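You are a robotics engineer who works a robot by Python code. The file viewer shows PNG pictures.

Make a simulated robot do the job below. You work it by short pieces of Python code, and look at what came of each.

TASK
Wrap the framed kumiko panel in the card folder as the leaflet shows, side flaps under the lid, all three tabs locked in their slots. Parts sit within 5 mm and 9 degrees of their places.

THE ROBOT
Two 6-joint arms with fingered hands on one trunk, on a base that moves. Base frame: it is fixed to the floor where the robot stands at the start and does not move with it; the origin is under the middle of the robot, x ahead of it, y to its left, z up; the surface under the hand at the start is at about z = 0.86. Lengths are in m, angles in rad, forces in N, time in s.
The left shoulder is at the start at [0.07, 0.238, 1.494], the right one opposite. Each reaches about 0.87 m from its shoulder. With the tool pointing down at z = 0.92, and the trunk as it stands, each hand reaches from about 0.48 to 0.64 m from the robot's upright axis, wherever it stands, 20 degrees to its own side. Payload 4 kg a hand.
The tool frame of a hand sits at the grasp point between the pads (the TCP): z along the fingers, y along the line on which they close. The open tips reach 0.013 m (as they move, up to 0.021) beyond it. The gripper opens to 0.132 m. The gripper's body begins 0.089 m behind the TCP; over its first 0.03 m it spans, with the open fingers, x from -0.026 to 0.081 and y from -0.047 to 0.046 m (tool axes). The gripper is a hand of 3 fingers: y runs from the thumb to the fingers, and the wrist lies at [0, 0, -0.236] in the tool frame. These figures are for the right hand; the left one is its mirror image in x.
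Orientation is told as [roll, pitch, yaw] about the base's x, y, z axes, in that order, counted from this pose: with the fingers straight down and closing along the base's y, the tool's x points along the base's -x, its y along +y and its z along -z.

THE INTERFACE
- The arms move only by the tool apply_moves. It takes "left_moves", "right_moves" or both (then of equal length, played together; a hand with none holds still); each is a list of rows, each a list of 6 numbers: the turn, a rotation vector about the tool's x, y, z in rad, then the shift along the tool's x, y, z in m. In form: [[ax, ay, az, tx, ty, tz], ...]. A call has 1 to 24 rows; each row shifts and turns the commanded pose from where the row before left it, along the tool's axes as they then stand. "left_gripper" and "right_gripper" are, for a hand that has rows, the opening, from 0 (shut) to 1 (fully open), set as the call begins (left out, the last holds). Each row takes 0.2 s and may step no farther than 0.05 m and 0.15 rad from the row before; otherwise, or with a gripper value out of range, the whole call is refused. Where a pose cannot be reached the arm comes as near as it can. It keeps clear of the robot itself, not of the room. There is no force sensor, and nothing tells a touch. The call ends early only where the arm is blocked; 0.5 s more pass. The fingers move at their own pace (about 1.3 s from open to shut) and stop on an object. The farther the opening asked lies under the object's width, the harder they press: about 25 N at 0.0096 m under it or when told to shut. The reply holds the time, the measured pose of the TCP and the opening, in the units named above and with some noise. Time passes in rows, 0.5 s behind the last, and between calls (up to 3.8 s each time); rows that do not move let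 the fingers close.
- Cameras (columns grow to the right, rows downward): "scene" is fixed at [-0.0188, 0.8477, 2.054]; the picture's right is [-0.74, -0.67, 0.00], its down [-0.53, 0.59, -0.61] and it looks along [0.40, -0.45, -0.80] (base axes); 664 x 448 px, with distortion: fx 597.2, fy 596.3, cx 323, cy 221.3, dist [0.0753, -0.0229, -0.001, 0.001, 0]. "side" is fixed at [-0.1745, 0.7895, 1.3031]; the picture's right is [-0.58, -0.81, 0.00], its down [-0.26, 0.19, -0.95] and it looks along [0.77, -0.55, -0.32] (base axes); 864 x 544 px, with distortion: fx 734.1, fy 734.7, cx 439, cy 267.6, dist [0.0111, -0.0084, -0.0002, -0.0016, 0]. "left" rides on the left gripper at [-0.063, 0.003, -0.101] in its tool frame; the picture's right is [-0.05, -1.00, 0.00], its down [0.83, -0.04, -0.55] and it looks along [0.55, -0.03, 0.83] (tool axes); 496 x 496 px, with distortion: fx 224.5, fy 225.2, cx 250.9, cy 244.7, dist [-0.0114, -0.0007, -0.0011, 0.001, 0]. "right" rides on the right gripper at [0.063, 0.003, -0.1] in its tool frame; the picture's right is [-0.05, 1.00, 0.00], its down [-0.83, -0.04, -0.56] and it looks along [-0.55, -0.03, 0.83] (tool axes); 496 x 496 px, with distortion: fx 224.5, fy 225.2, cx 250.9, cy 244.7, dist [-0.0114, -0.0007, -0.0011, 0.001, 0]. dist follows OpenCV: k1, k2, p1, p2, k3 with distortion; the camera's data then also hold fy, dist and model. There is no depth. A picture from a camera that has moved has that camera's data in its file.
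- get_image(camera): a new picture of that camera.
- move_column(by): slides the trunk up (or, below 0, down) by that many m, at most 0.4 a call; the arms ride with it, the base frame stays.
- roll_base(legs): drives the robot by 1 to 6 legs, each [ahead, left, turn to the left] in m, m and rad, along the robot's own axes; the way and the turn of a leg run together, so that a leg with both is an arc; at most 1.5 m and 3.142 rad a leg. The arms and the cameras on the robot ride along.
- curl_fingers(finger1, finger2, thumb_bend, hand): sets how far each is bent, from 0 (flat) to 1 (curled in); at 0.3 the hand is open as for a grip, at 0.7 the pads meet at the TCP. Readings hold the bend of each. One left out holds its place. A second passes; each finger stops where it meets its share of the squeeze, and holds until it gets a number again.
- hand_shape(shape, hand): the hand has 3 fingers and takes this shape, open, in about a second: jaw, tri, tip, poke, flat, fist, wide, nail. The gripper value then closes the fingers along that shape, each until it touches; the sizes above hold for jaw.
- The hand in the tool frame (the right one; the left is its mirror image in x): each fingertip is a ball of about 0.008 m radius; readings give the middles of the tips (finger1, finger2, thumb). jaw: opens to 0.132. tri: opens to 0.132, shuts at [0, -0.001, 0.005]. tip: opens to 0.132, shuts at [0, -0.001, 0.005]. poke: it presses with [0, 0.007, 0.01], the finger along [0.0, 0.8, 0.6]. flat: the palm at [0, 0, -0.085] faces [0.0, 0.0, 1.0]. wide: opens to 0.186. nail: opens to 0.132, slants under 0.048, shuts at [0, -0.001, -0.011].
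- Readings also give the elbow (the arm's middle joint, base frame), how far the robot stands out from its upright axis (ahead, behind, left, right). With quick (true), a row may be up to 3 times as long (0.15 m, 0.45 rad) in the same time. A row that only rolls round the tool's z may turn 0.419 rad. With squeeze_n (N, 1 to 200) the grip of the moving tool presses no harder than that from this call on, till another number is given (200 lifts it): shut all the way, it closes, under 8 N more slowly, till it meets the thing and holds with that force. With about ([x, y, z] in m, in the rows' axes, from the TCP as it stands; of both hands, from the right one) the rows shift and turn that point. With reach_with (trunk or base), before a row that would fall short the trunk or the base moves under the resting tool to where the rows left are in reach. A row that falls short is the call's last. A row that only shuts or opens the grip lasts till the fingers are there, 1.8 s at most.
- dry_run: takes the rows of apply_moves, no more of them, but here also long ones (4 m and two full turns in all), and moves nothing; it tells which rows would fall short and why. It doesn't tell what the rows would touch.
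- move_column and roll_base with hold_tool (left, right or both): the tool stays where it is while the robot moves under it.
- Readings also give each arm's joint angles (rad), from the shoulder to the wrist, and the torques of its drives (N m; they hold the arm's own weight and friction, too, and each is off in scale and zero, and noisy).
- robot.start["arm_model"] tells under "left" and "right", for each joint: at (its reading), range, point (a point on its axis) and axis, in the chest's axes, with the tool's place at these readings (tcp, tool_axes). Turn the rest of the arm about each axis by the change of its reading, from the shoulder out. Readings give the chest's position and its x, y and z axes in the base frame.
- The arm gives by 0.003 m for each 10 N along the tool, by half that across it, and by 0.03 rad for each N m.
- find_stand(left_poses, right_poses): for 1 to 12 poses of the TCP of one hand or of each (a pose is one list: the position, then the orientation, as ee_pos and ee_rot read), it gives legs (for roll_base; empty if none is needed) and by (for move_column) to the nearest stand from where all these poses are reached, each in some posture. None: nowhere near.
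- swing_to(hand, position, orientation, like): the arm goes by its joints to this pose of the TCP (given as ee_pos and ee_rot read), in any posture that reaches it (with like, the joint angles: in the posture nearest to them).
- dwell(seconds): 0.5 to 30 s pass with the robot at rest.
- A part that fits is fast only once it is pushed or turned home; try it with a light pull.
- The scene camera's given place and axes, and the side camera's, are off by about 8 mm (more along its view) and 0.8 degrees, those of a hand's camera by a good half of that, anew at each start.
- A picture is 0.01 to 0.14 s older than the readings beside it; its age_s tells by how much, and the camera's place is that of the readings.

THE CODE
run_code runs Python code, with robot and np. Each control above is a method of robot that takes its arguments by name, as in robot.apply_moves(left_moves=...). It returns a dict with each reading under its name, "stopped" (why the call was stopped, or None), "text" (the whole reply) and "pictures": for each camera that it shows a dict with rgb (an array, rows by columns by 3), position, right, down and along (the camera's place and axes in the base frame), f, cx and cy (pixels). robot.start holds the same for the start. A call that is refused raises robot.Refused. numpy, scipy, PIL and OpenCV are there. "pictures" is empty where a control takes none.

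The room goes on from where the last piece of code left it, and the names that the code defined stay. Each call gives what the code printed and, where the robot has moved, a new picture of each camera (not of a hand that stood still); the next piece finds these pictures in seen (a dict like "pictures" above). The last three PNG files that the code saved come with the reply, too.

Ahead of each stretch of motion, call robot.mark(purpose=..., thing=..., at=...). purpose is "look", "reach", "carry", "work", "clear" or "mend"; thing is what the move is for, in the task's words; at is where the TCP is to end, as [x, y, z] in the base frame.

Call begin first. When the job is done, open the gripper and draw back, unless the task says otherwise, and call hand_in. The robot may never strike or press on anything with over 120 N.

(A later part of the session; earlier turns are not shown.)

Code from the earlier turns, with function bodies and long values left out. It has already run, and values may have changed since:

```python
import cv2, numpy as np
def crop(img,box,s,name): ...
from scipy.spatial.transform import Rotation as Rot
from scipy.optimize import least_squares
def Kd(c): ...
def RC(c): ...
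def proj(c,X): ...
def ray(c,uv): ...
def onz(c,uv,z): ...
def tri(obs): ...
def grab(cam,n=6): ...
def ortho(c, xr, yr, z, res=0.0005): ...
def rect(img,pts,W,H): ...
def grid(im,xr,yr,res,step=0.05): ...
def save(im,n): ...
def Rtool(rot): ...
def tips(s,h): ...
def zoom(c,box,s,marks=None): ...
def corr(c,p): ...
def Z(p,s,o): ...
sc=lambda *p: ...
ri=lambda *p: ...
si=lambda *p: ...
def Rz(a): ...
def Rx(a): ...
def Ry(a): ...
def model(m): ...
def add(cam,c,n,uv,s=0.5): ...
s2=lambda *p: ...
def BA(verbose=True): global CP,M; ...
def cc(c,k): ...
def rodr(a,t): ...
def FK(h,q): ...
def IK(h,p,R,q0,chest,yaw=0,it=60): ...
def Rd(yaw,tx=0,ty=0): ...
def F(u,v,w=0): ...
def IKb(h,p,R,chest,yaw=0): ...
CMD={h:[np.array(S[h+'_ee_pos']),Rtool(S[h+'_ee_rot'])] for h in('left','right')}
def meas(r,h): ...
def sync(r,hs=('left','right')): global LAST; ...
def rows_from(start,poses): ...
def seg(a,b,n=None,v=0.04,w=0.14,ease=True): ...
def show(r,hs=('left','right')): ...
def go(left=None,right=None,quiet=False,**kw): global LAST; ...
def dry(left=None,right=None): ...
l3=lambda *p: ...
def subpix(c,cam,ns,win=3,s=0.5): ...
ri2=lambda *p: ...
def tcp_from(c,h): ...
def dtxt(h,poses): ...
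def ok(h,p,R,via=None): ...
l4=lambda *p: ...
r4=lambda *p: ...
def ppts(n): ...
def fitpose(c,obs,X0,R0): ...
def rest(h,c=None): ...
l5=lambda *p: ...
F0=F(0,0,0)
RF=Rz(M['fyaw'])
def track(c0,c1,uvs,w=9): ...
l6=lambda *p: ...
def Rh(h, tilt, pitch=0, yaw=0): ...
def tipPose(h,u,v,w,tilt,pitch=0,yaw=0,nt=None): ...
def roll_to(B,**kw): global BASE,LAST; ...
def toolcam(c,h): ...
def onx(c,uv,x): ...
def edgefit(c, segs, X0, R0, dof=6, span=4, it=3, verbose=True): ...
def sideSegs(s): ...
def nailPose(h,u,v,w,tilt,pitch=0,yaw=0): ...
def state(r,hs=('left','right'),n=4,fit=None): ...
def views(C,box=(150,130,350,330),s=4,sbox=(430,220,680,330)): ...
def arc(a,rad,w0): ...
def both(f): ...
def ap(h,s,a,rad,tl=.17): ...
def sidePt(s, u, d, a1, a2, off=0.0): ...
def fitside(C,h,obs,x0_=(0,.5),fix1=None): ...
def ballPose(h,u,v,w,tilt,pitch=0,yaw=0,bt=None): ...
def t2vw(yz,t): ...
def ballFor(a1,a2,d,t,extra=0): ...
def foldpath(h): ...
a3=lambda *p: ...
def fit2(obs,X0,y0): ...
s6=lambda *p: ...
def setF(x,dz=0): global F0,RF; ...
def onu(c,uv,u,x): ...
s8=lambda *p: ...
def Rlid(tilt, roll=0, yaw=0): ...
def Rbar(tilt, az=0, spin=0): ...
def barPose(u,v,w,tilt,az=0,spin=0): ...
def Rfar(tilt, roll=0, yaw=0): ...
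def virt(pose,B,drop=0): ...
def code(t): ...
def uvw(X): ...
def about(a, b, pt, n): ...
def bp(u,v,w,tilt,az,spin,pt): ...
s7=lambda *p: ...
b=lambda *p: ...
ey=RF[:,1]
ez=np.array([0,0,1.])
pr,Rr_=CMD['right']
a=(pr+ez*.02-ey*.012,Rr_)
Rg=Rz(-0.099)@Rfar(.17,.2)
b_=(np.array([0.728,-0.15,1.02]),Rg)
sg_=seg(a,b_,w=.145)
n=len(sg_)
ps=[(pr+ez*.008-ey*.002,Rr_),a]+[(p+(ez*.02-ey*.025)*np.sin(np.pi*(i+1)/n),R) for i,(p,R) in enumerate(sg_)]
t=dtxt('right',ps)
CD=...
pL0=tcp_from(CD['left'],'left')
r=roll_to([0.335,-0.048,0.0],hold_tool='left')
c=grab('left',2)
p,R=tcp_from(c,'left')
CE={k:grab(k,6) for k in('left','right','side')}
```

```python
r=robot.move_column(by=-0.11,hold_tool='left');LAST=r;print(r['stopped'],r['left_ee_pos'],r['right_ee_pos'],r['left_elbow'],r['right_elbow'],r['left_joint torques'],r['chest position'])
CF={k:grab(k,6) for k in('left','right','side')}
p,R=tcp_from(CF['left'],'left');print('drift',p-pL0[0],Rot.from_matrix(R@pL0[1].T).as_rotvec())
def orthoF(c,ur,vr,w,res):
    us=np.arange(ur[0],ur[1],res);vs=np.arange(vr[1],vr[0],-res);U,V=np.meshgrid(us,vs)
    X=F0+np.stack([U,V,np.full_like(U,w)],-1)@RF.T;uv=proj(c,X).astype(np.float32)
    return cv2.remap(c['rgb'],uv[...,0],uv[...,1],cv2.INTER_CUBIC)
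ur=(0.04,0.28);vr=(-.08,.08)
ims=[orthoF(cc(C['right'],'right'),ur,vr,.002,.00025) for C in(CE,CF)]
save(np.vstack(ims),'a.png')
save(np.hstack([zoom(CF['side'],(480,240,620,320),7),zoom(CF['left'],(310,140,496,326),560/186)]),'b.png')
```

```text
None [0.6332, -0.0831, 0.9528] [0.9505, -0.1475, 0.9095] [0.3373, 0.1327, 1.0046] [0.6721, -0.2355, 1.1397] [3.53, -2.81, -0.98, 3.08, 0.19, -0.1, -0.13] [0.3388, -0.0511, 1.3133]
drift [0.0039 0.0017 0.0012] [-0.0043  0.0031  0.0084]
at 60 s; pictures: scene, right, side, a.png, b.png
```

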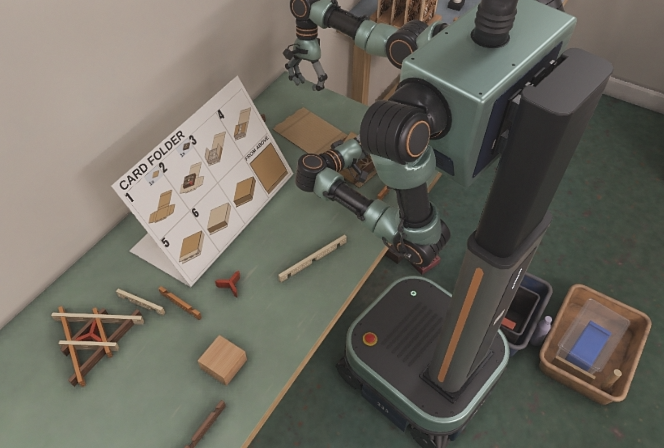

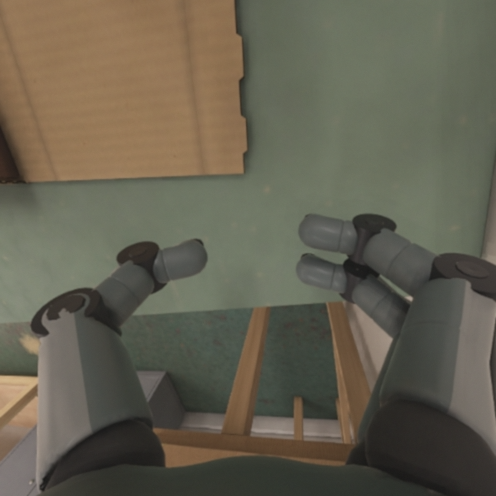

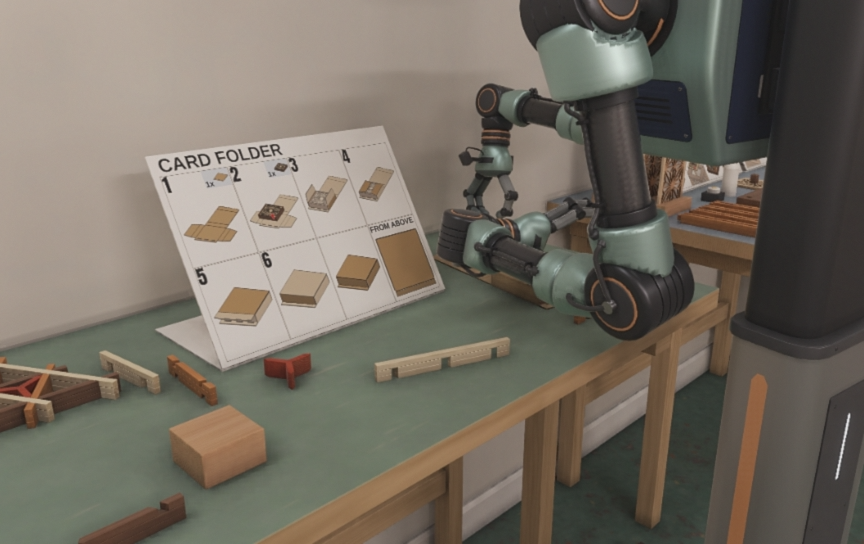

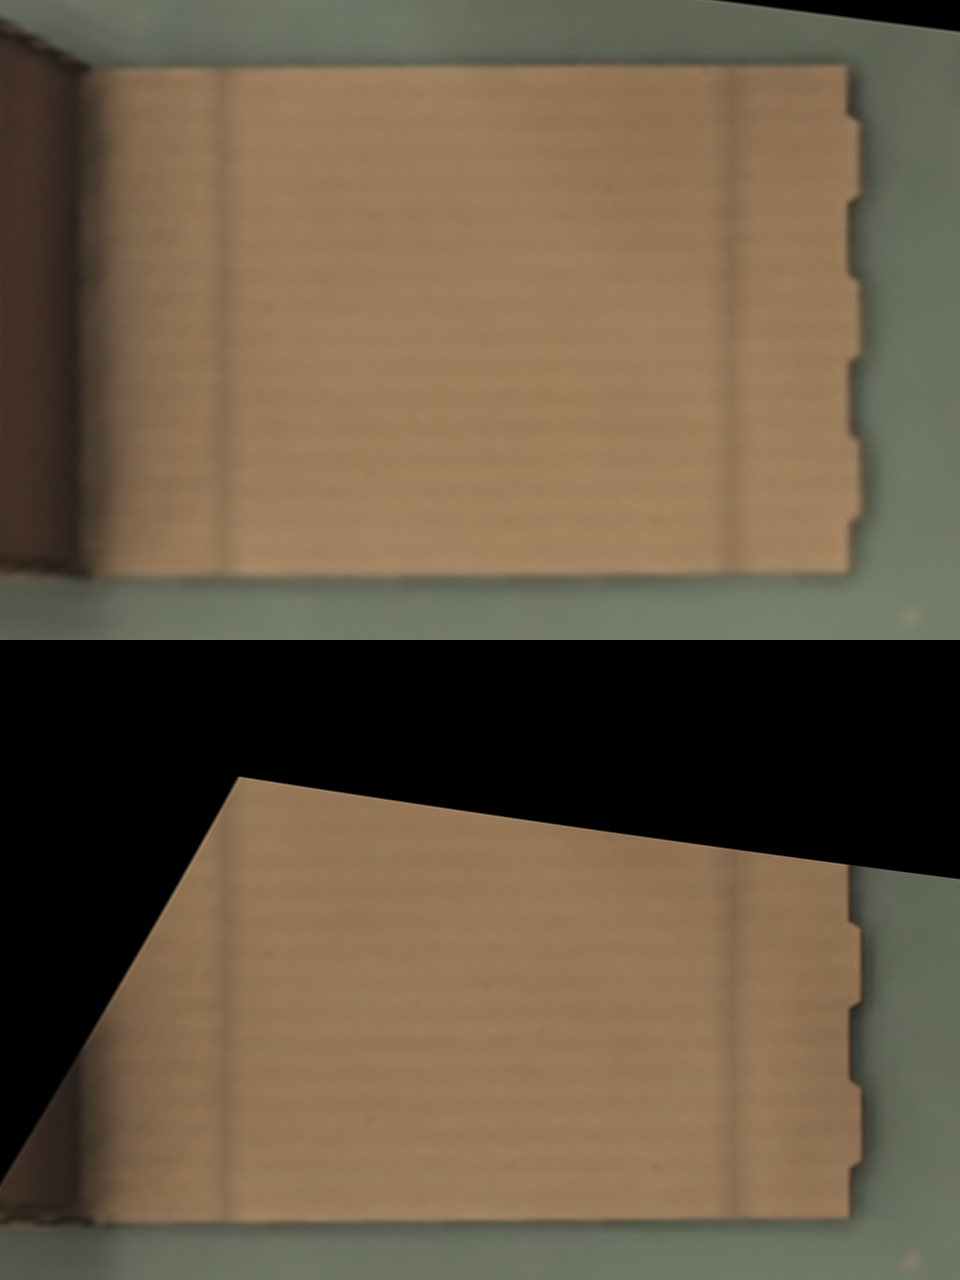

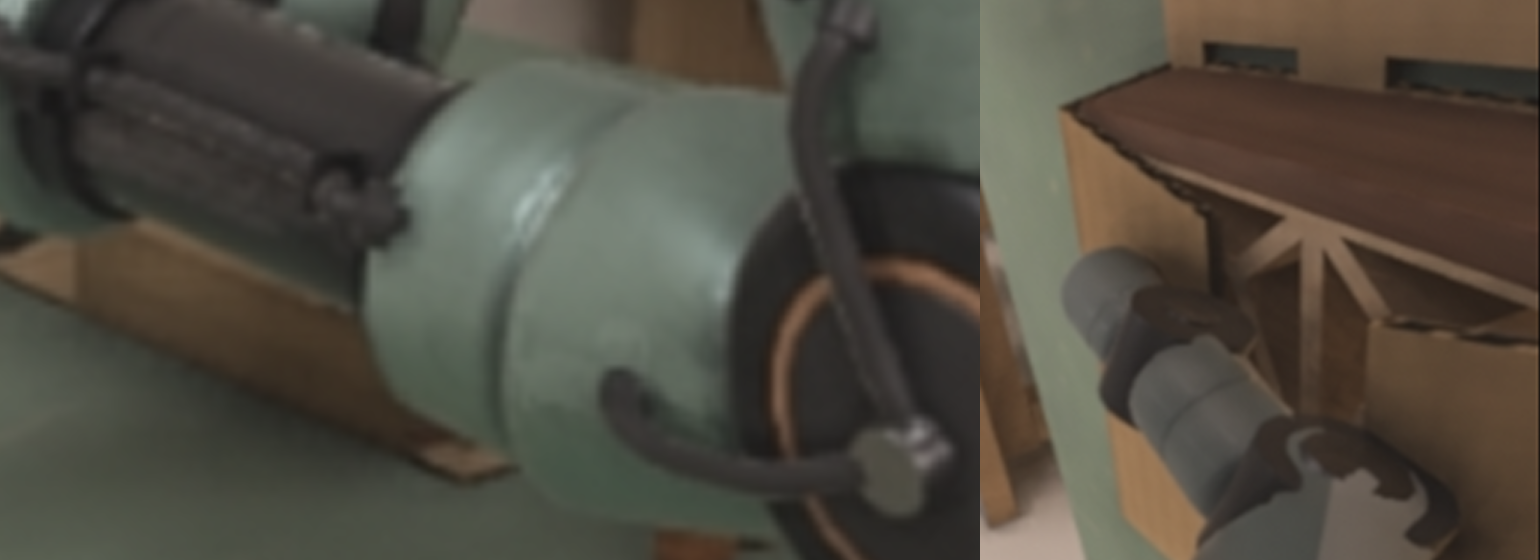

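```python
rest('left',CF['left']);rest('right',CF['right'])
print(LAST['right_fingertips'])
B1=np.array([.0635,.001]);BW=.0322;LID=.1275;FF=.029;U3=.2233
F2=np.array([-0.012,0.0294,-0.0108]);N2=F2+[0,-.005,.010]
def farPose(u,v,w,tilt,roll,pt=None,yaw=0):
    R=Rfar(tilt,roll,yaw);return (F(u,v,w)-R@(N2 if pt is None else pt),R)
tg=farPose(.2595,-.0195,.003,.15,.2)
mid=farPose(.262,-.03,.02,.15,.2)
ps=seg(CMD['right'],mid,n=3)+seg(mid,tg,n=2)
t=dtxt('right',ps+[farPose(.26,-.0195,-.005,.15,.2),farPose(.223,-.0195,.03,.15,.2)]);print(t)
if t.startswith('every'):
    robot.mark(purpose='reach',thing='lid of the card folder',at=[float(x) for x in tg[0]])
    pl,Rl=CMD['left']
    r=go(right=ps,left=[(pl-ez*z,Rl) for z in(.001,.002,.003,.004,.004)])
    CG={k:grab(k,6) for k in('left','right')}
    p,R=tcp_from(CG['right'],'right');print('nail',uvw(p+R@N2),r['right_fingertips'],r['left_fingertips'])
    save(np.hstack([zoom(CG['right'],(180,130,420,330),4),zoom(CG['left'],(310,126,496,326),4)]),'a.png')
```

```text
[[0.0119, 0.03, -0.0118], [-0.0119, 0.0294, -0.0105], [-0.0003, -0.0311, -0.0119]]
right hand would fall short: row 5, 7 (row 5: the arm would meet the robot's body; short by 0.004 m and 0.0 rad; the last pose is in reach with the trunk moved by 0.15 m; with reach_with the robot looks for a place from which the rows are in reach)
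right fingertips at the last pose, as now bent (base frame): [[0.918, -0.05, 0.905], [0.918, -0.073, 0.9], [0.858, -0.061, 0.912]]
at 60 s; pictures: scene, side
```

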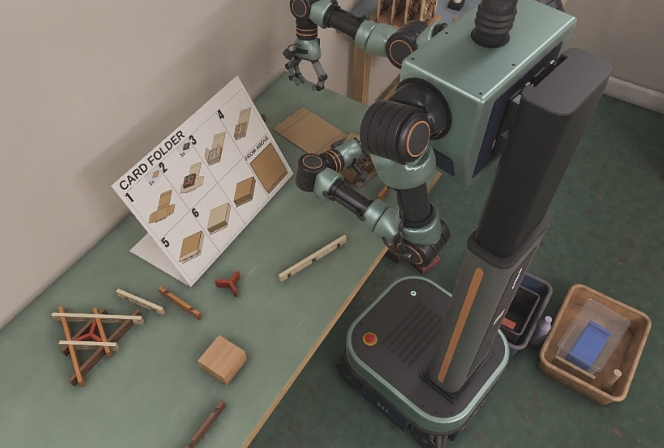

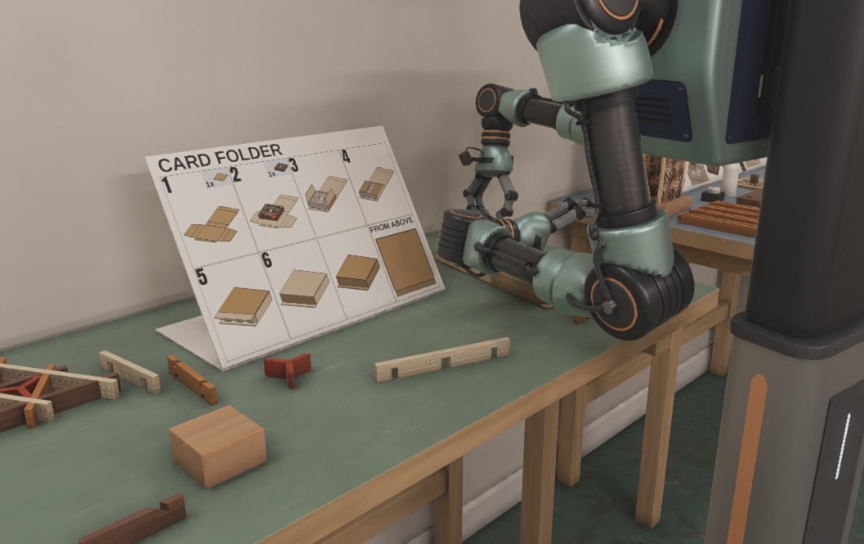

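```python
for v in(-.0195,-.04):
    for roll in(.1,.2,.26,.32,.4):
        s=''
        for u,w in[(.26,-.003),(.248,0),(.24,.02),(.223,.03)]:
            s+=code(dtxt('right',[farPose(.262,-.06,.03,.15,.3),farPose(u,v,w,.15,roll)]))
        print(v,roll,s)
```

```text
-0.0195 0.1  bod bod bod bod
-0.0195 0.2  ok  bod bod bod
-0.0195 0.26  ok  bod bod bod
-0.0195 0.32  ok  ok  bod bod
-0.0195 0.4  ok  ok  ok  bod
-0.04 0.1  ok  bod bod bod
-0.04 0.2  ok  ok  bod bod
-0.04 0.26  ok  ok  ok  bod
-0.04 0.32  ok  ok  ok  bod
-0.04 0.4  ok  ok  ok  ok
at 60 s; pictures: scene, side
```

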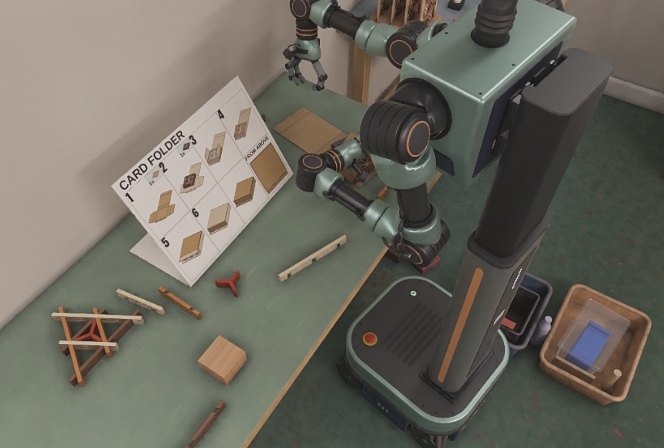

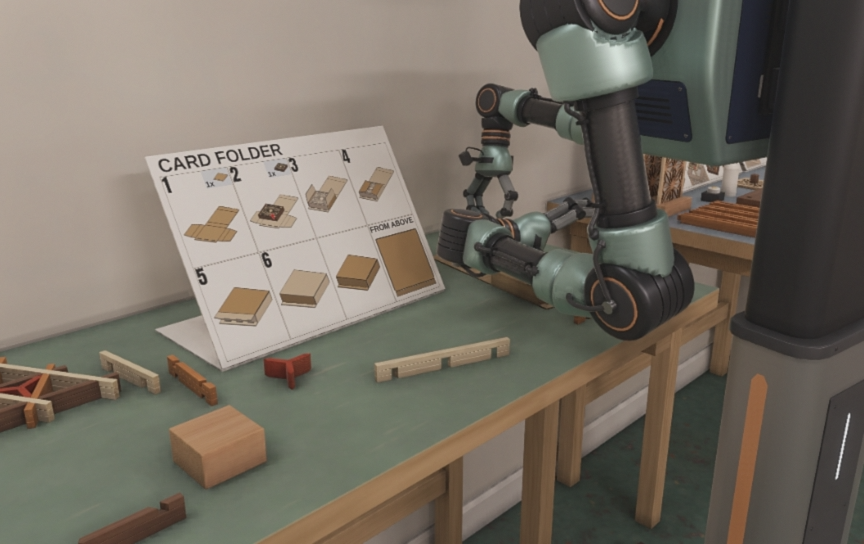

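```python
VV=-.040
def ffPose(a,radius,w0=-.002):
    a=np.radians(a);k=np.clip(a/1.5,0,1)
    return farPose(U3+radius*np.cos(a),VV,w0+radius*np.sin(a),.15+.17*k,.2+.06*k)
tg=farPose(.2625,VV,.003,.15,.2)
mid=farPose(.264,-.048,.02,.15,.2)
ps=seg(CMD['right'],mid,n=3)+seg(mid,tg,n=2)
t=dtxt('right',ps+[farPose(.262,VV,-.005,.15,.2)]+[ffPose(a,.029) for a in(0,15,30,45,60,75,90)]);print(t)
if t.startswith('every'):
    robot.mark(purpose='reach',thing='lid of the card folder',at=[float(x) for x in tg[0]])
    pl,Rl=CMD['left']
    r=go(right=ps,left=[(pl-ez*z,Rl) for z in(.001,.002,.003,.004,.004)])
    CG={k:grab(k,6) for k in('left','right')}
    p,R=tcp_from(CG['right'],'right');print('nail',uvw(p+R@N2),r['right_fingertips'],r['left_fingertips'])
    save(np.hstack([zoom(CG['right'],(180,130,420,330),4),zoom(CG['left'],(310,126,496,326),4)]),'a.png')
```

```text
every row is in reach
right fingertips at the last pose, as now bent (base frame): [[0.921, -0.071, 0.902], [0.919, -0.094, 0.896], [0.862, -0.082, 0.918]]
t 61.5 stopped None
left pos [ 0.636  -0.0825  0.9502] err mm [1.1 0.1 1.7] roterr [-0.003 -0.005  0.001] w 0.0945 q [-0.302, -0.166, 0.0, 1.937, 1.244, -1.737, -1.906] tq [2.43, -2.79, -1.06, 2.4, -0.37, -0.59, 0.0]
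right pos [ 0.9257 -0.0788  0.8683] err mm [-1.2  2.6 -1.5] roterr [ 0.    -0.    -0.001] w 0.0432 q [0.812, -0.283, 0.0, 0.752, 0.035, -1.681, 0.248] tq [13.71, -3.76, -0.37, 5.89, 0.64, -0.17, -0.23]
nail [ 0.2624 -0.0392  0.0002] [[0.0119, 0.03, -0.0118], [-0.0119, 0.0294, -0.0105], [-0.0003, -0.0311, -0.0119]] [[-0.0119, 0.0549, 0.0047], [0.0113, 0.0552, 0.0047], [-0.0009, -0.0538, 0.0055]]
at 61 s; pictures: scene, right, side, a.png
```

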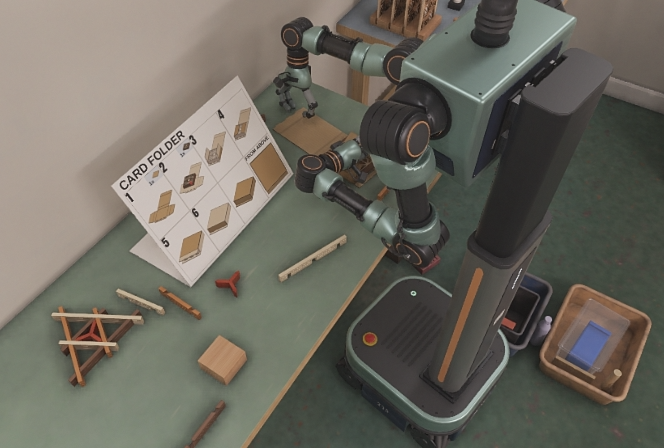

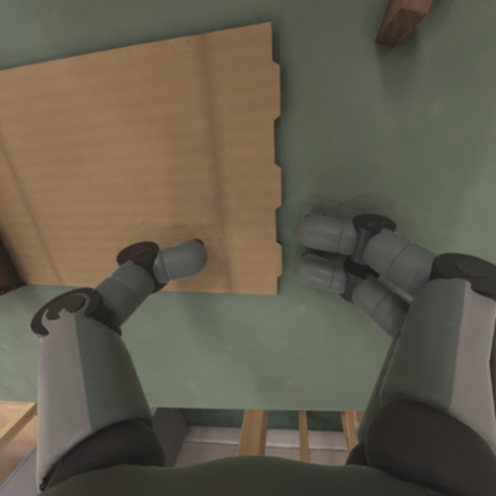

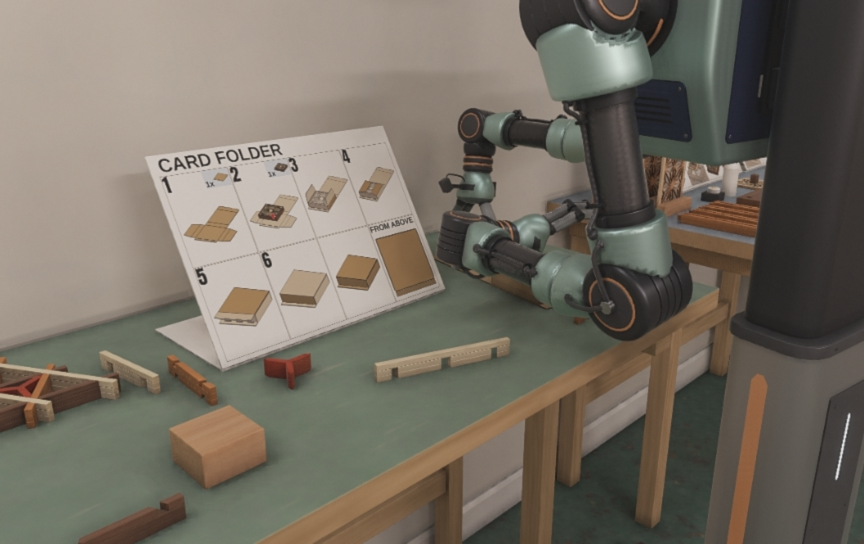

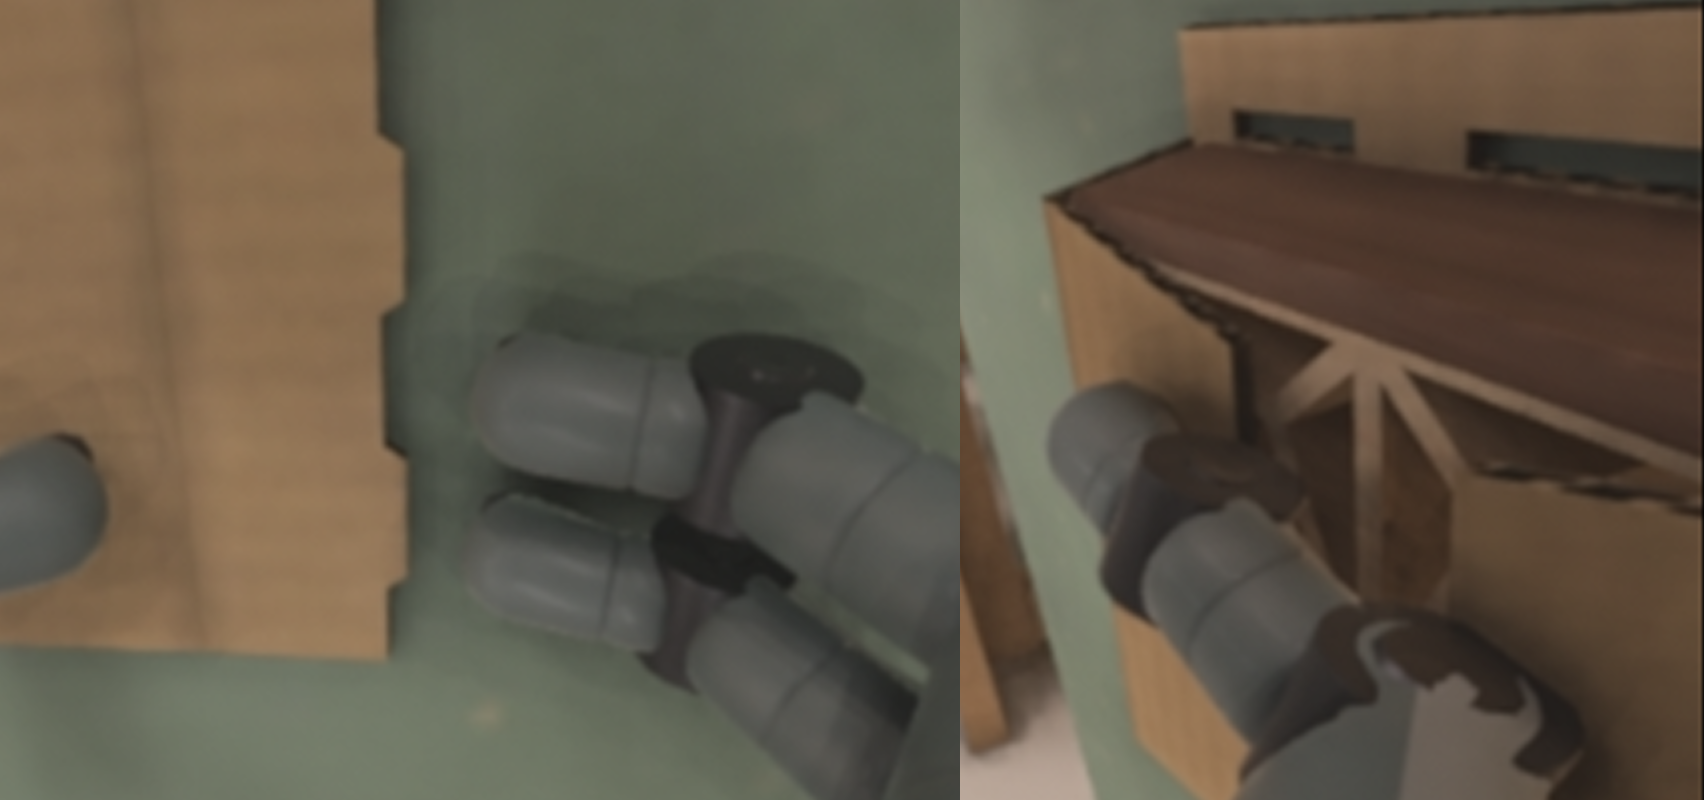

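```python
def lidSegs(): 
    e=.2523;return [((e,.063,.002),(e,.052,.002)),((e,.027,.002),(e,.013,.002)),((e,-.012,.002),(e,-.027,.002)),((e+.003,.047,.002),(e+.003,.032,.002)),((e+.003,.008,.002),(e+.003,-.008,.002)),((.11,.0635,.002),(e,.0635,.002)),((.19,-.0635,.002),(e,-.0635,.002)),((.09,-.0635,.002),(.15,-.0635,.002))]
c=cc(CG['right'],'right');X,R_=edgefit(c,lidSegs(),F0,RF,span=5);print(F0,M['fyaw'])
p,R=tcp_from(CG['right'],'right');print('nail in fitted frame',R_.T@(p+R@N2-X))
TRg=toolcam(CG['right'],'right');bb=onx(TRg,[Z((522,562),4,(180,130))],-.012)[0];print('ball2',bb,R_.T@(p+R@bb-X))
print('nail px',(proj(c,p+R@N2)-[180,130])*4)
```

```text
n 92 rms 0.26 [ 0.689  -0.0518  0.8603] [ 0.0002  0.0002 -0.007 ]
[ 0.6887 -0.0506  0.8616] -0.011318345286649637
nail in fitted frame [ 0.2619 -0.0392  0.0015]
ball2 [-0.012   0.0312 -0.0116] [ 0.2702 -0.0413  0.0109]
nail px [455.4091 513.4155]
at 61 s; pictures: none, as the robot has not moved
```

```python
robot.mark(purpose='work',thing='lid of the card folder',at=[float(x) for x in ffPose(88,.029)[0]])
r=go(right=[farPose(u,VV,w,.15,.2) for u,w in((.262,.0005),(.261,-.002),(.258,-.002),(.2555,-.002),(.2535,-.002))])
CG2={k:grab(k,6) for k in('right',)}
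c=cc(CG2['right'],'right');X,R_=edgefit(c,lidSegs(),X,RF,span=5)
p,R=tcp_from(CG2['right'],'right');print('nail',uvw(p+R@N2),'fitted',R_.T@(p+R@N2-X),r['right_fingertips'])
save(zoom(CG2['right'],(220,170,400,320),6),'a.png')
```

```text
t 62.8 stopped None
right pos [ 0.9159 -0.0799  0.8643] err mm [-2.   1.4 -0.5] roterr [ 0.001 -0.001  0.   ] w 0.0432 q [0.764, -0.29, 0.0, 0.822, 0.021, -1.705, 0.243] tq [13.58, -3.86, -0.64, 5.86, 0.41, -0.26, -0.2]
n 90 rms 0.38 [ 0.6888 -0.0514  0.8599] [-0.0003 -0.0024 -0.0069]
nail [ 0.2531 -0.0389 -0.003 ] fitted [ 0.2527 -0.0392 -0.002 ] [[0.0119, 0.03, -0.0118], [-0.0119, 0.0294, -0.0105], [-0.0003, -0.0311, -0.0119]]
at 63 s; pictures: scene, right, side, a.png
```

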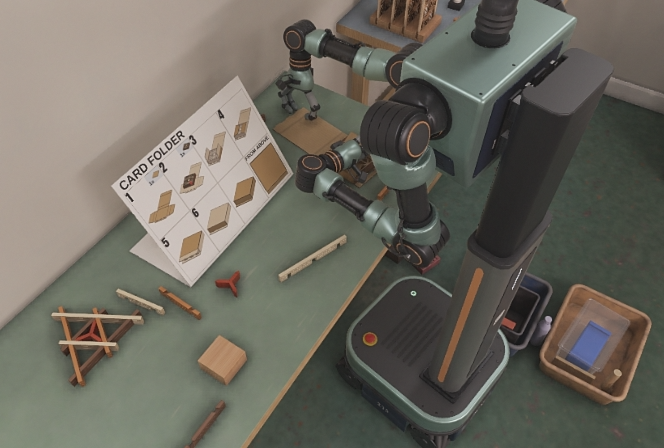

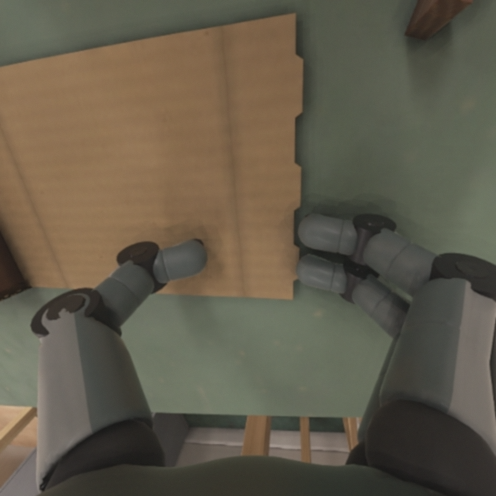

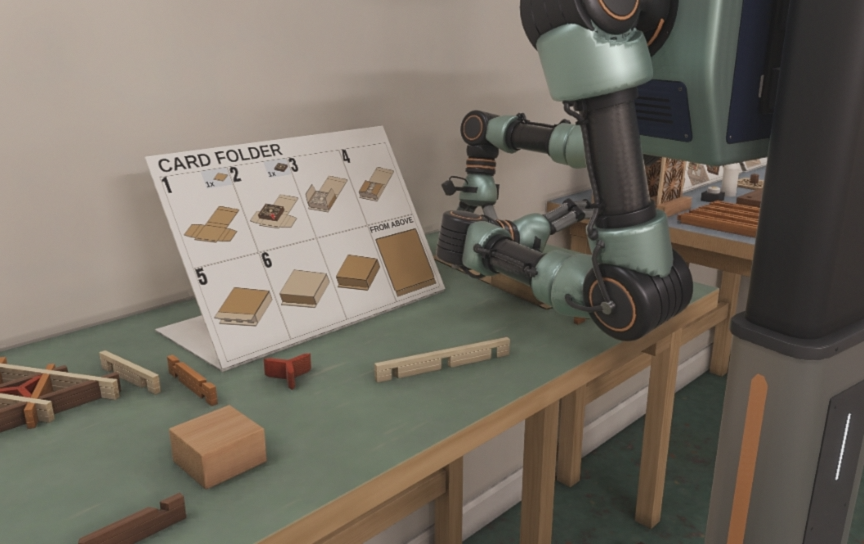

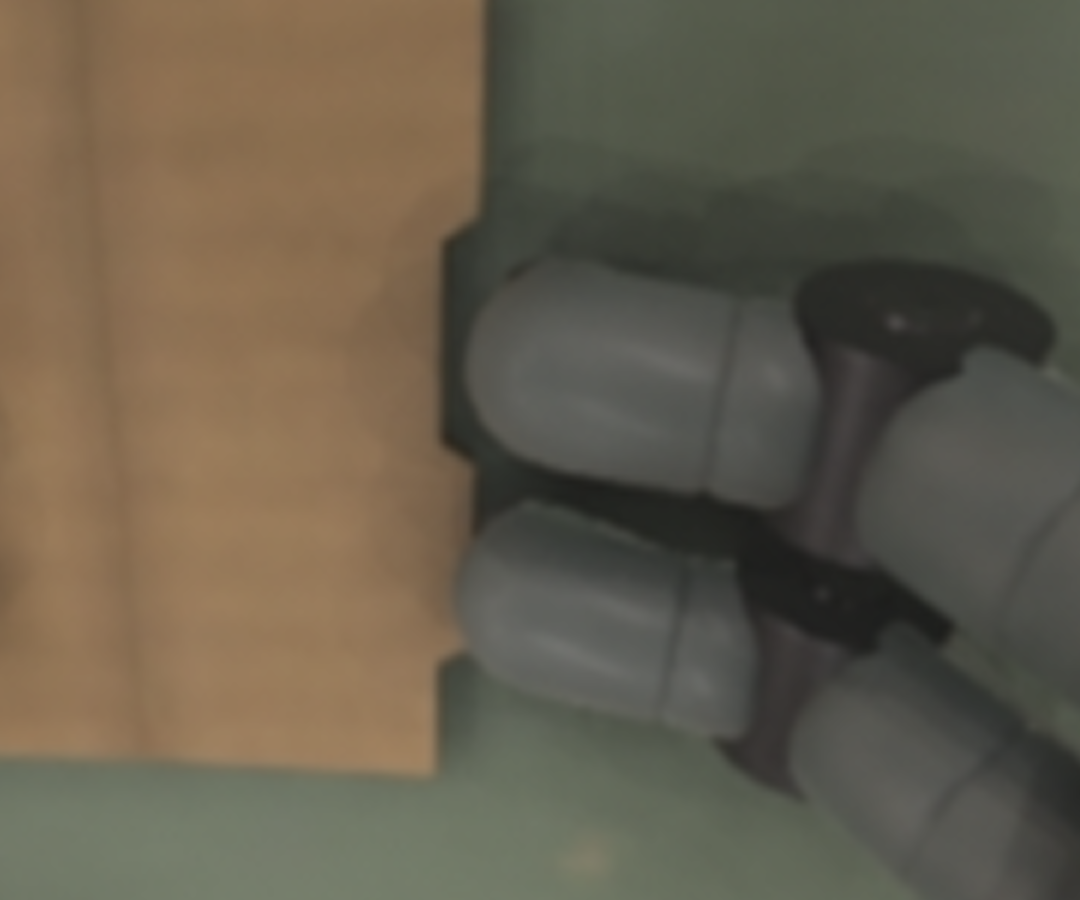

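```python
r=go(right=[farPose(u,VV,w,.15,.2) for u,w in((.2535,-.004),(.2515,-.004),(.2497,-.004))])
CG3={k:grab(k,6) for k in('right',)}
c=cc(CG3['right'],'right');X,R_=edgefit(c,lidSegs(),X,RF,span=5)
p,R=tcp_from(CG3['right'],'right');print('nail',uvw(p+R@N2),'fitted',R_.T@(p+R@N2-X),r['right_fingertips'])
save(zoom(CG3['right'],(220,170,400,320),6),'a.png')
```

```text
t 63.9 stopped None
right pos [ 0.9162 -0.0794  0.864 ] err mm [2.1 1.8 1.2] roterr [-0.001 -0.006  0.001] w 0.0437 q [0.75, -0.293, 0.0, 0.843, 0.012, -1.709, 0.241] tq [11.24, -3.6, -0.34, 4.27, 0.38, -0.74, -0.16]
n 87 rms 0.45 [ 0.6888 -0.051   0.8591] [-0.0001 -0.0042 -0.007 ]
nail [ 0.2516 -0.0386 -0.0038] fitted [ 0.2512 -0.0392 -0.0024] [[0.0119, 0.03, -0.0118], [-0.0121, 0.0305, -0.0113], [-0.0003, -0.0311, -0.0119]]
at 64 s; pictures: scene, side, a.png
```

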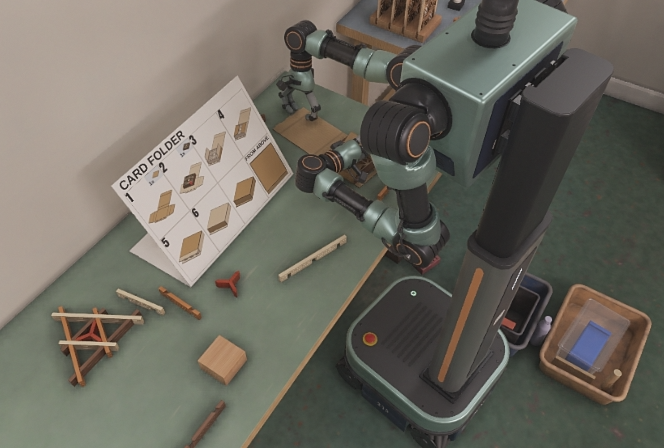

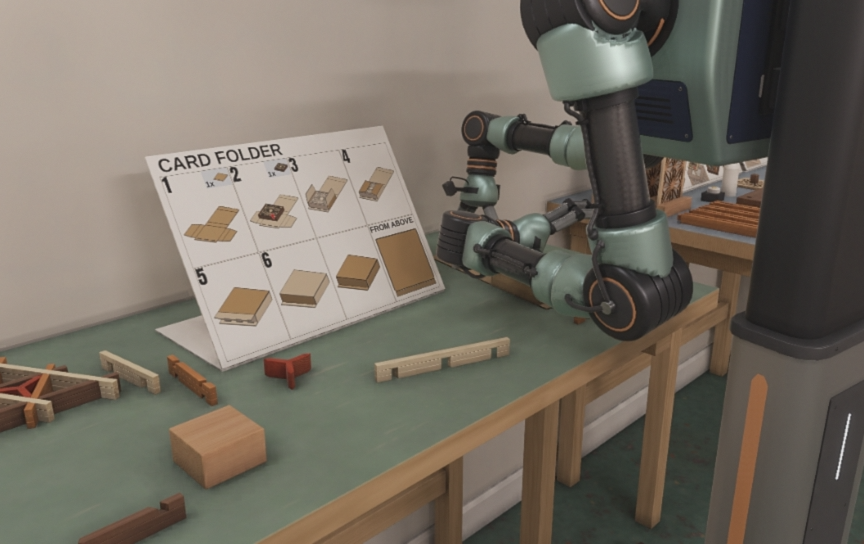

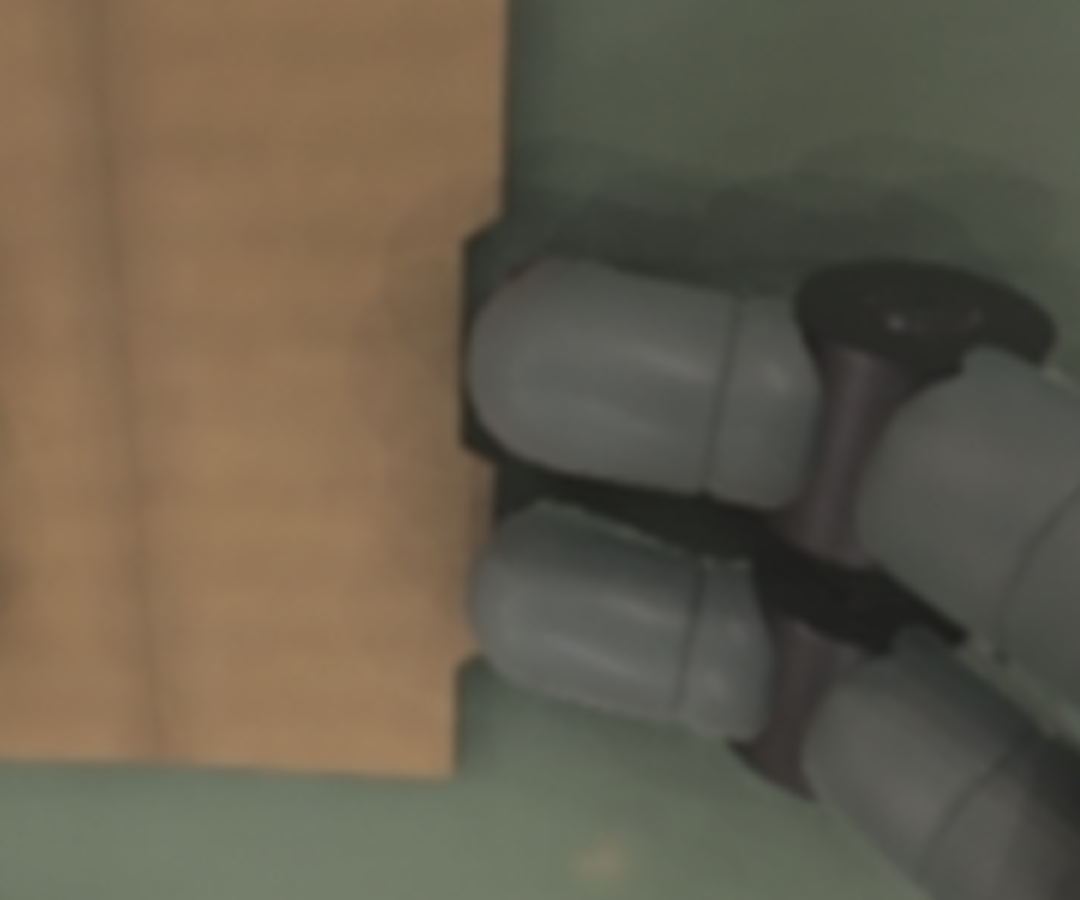

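```python
def ffPose(a,radius):
    a=np.radians(a);k=np.clip(a/1.5,0,1)
    return farPose(.2208+radius*np.cos(a),VV,-.0025+radius*np.sin(a),.15+.17*k,.2+.06*k)
ps=[farPose(.2478,VV,-.0035,.15,.2)]+[ffPose(a,r_) for a,r_ in((2,.027),(9,.027),(18,.0273),(28,.0277),(38,.028))]
rest_=[ffPose(a,r_) for a,r_ in((49,.0284),(60,.0288),(71,.029),(81,.029),(90,.029))]
t=dtxt('right',ps+rest_);print(t)
if t.startswith('every'):
    r=go(right=ps)
    CG4={k:grab(k,6) for k in('right',)}
    p,R=tcp_from(CG4['right'],'right');print('nail',uvw(p+R@N2),r['right_fingertips'])
    save(zoom(CG4['right'],(180,20,400,330),3.5),'a.png')
```

```text
every row is in reach
right fingertips at the last pose, as now bent (base frame): [[0.919, -0.071, 0.901], [0.917, -0.094, 0.895], [0.86, -0.082, 0.917]]
t 65.6 stopped None
right pos [ 0.9113 -0.0806  0.8848] err mm [3.5 0.6 1.2] roterr [ 0.001 -0.015  0.004] w 0.0438 q [0.785, -0.279, 0.0, 0.838, 0.075, -1.796, 0.258] tq [11.16, -3.8, -0.51, 3.44, 1.31, -2.22, -0.07]
nail [ 0.2458 -0.0388  0.0151] [[0.0119, 0.03, -0.0118], [-0.0116, 0.0336, -0.0096], [-0.0003, -0.0311, -0.0119]]
at 66 s; pictures: scene, right, side, a.png
```

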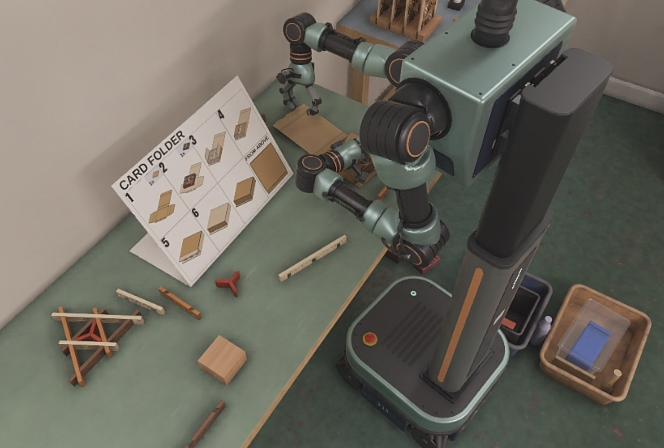

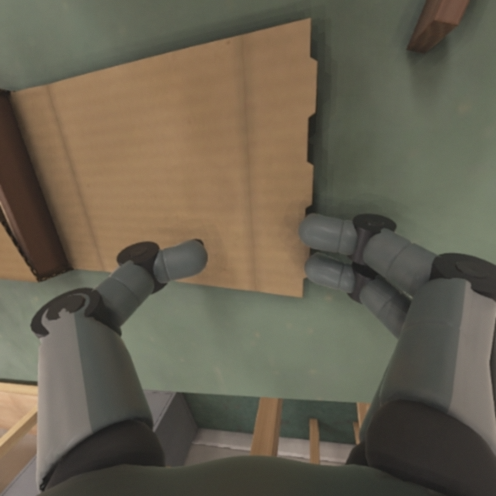

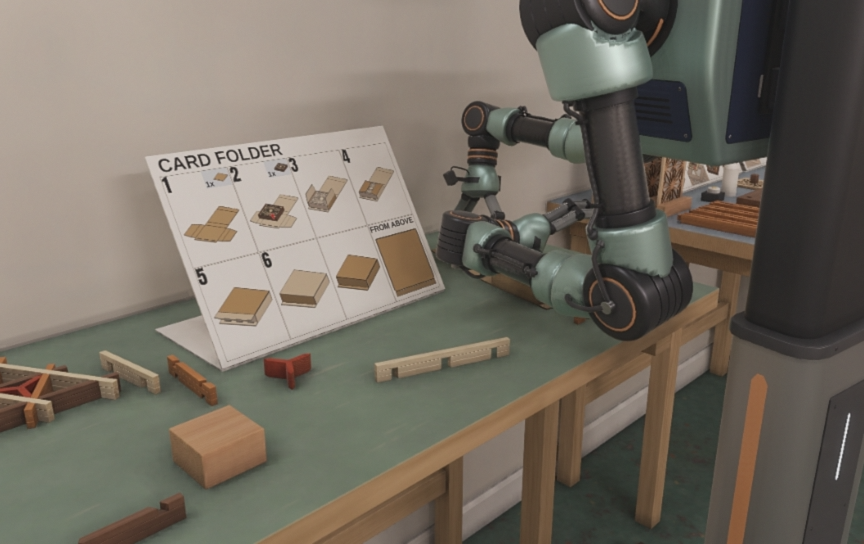

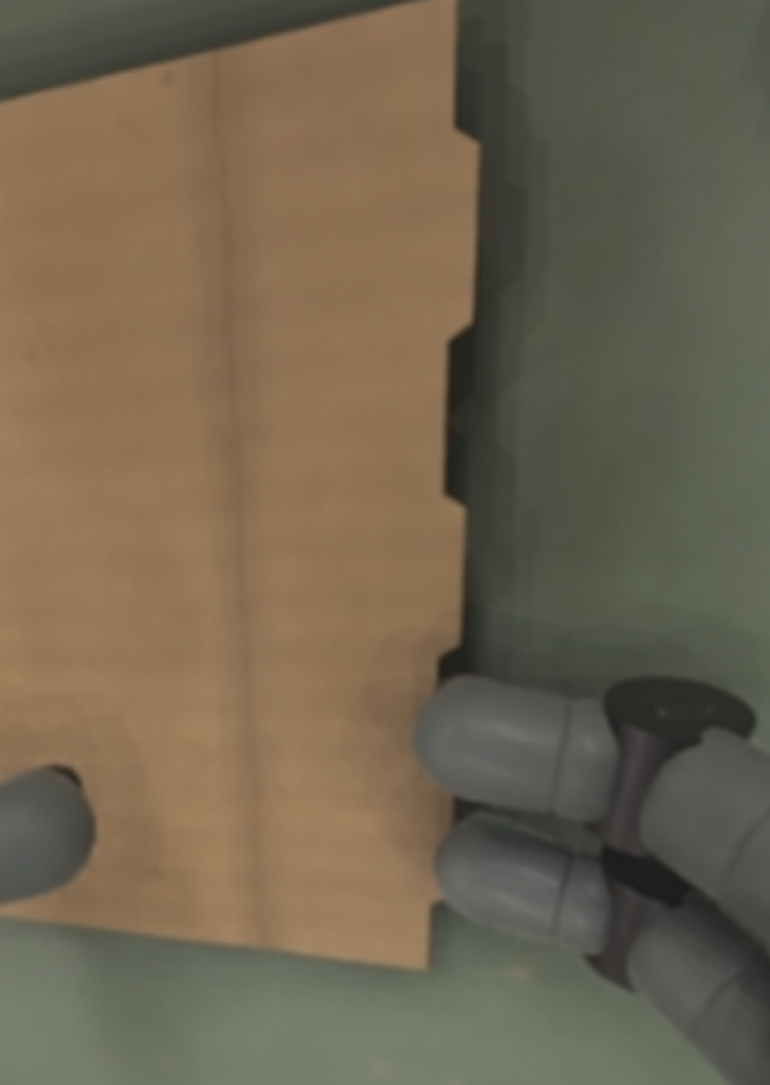

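```python
def lidPt(s,v,a,off=0.001):
    # s: distance along the strip from B1; off: toward inner face
    P=B1.copy();ang=0;rem=s
    for L_,ai in zip((BW,LID,1.),a):
        ang+=ai;d=min(rem,L_);P=P+d*np.array([np.cos(ang),np.sin(ang)]);rem-=d
        if rem<=1e-9:break
    P=P+off*np.array([-np.sin(ang),np.cos(ang)]);return np.array([P[0],v,P[1]])
S3=BW+LID;SE=S3+FF
c=cc(CG4['right'],'right');b=lambda *p:Z(p,3.5,(180,20))
obs=[(SE,-.0635,b(428,969)),(SE,.0635,(310,18.5)),(S3,-.0635,b(263,945)),(S3,.0635,b(214,50)),(BW,.0635,(49,84)),(BW,-.0635,(103,272)),(SE+.003,.0475,b(480,144)),(SE+.003,-.008,b(461,646))]
fix=[((.0625,-.0635,.002),(70,270)),((.0625,.0635,.002),(11,91))]
def f(x):
    X=np.array([x[3],x[4],.8603]);R_=Rz(x[5])
    return np.concatenate([proj(c,X+R_@lidPt(s,v,x[:3]))-uv for s,v,uv in obs]+[proj(c,X+R_@np.array(P_))-uv for P_,uv in fix])
o=least_squares(f,[.1,0,0,.689,-.051,-.007]);print(np.degrees(o.x[:3]),o.x[3:],o.fun.round(1));print(lidPt(SE+.003,VV,o.x[:3],0))
save(zoom(grab('right',8),(0,0,400,330),3.5),'a.png')
save(zoom(grab('scene',8),(260,80,380,180),8),'b.png')
```

```text
[0.3753 4.9595 2.5556] [ 0.6883 -0.0502 -0.011 ] [-0.3  1.2  0.5 -2.2 -0.   0.6  0.4  0.5 -1.6  0.1  1.6 -1.7 -0.5  3.5 -0.4 -2.3  2.8 -2.1 -1.1  0.8]
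[ 0.2543 -0.04    0.0175]
at 66 s; pictures: a.png, b.png
```

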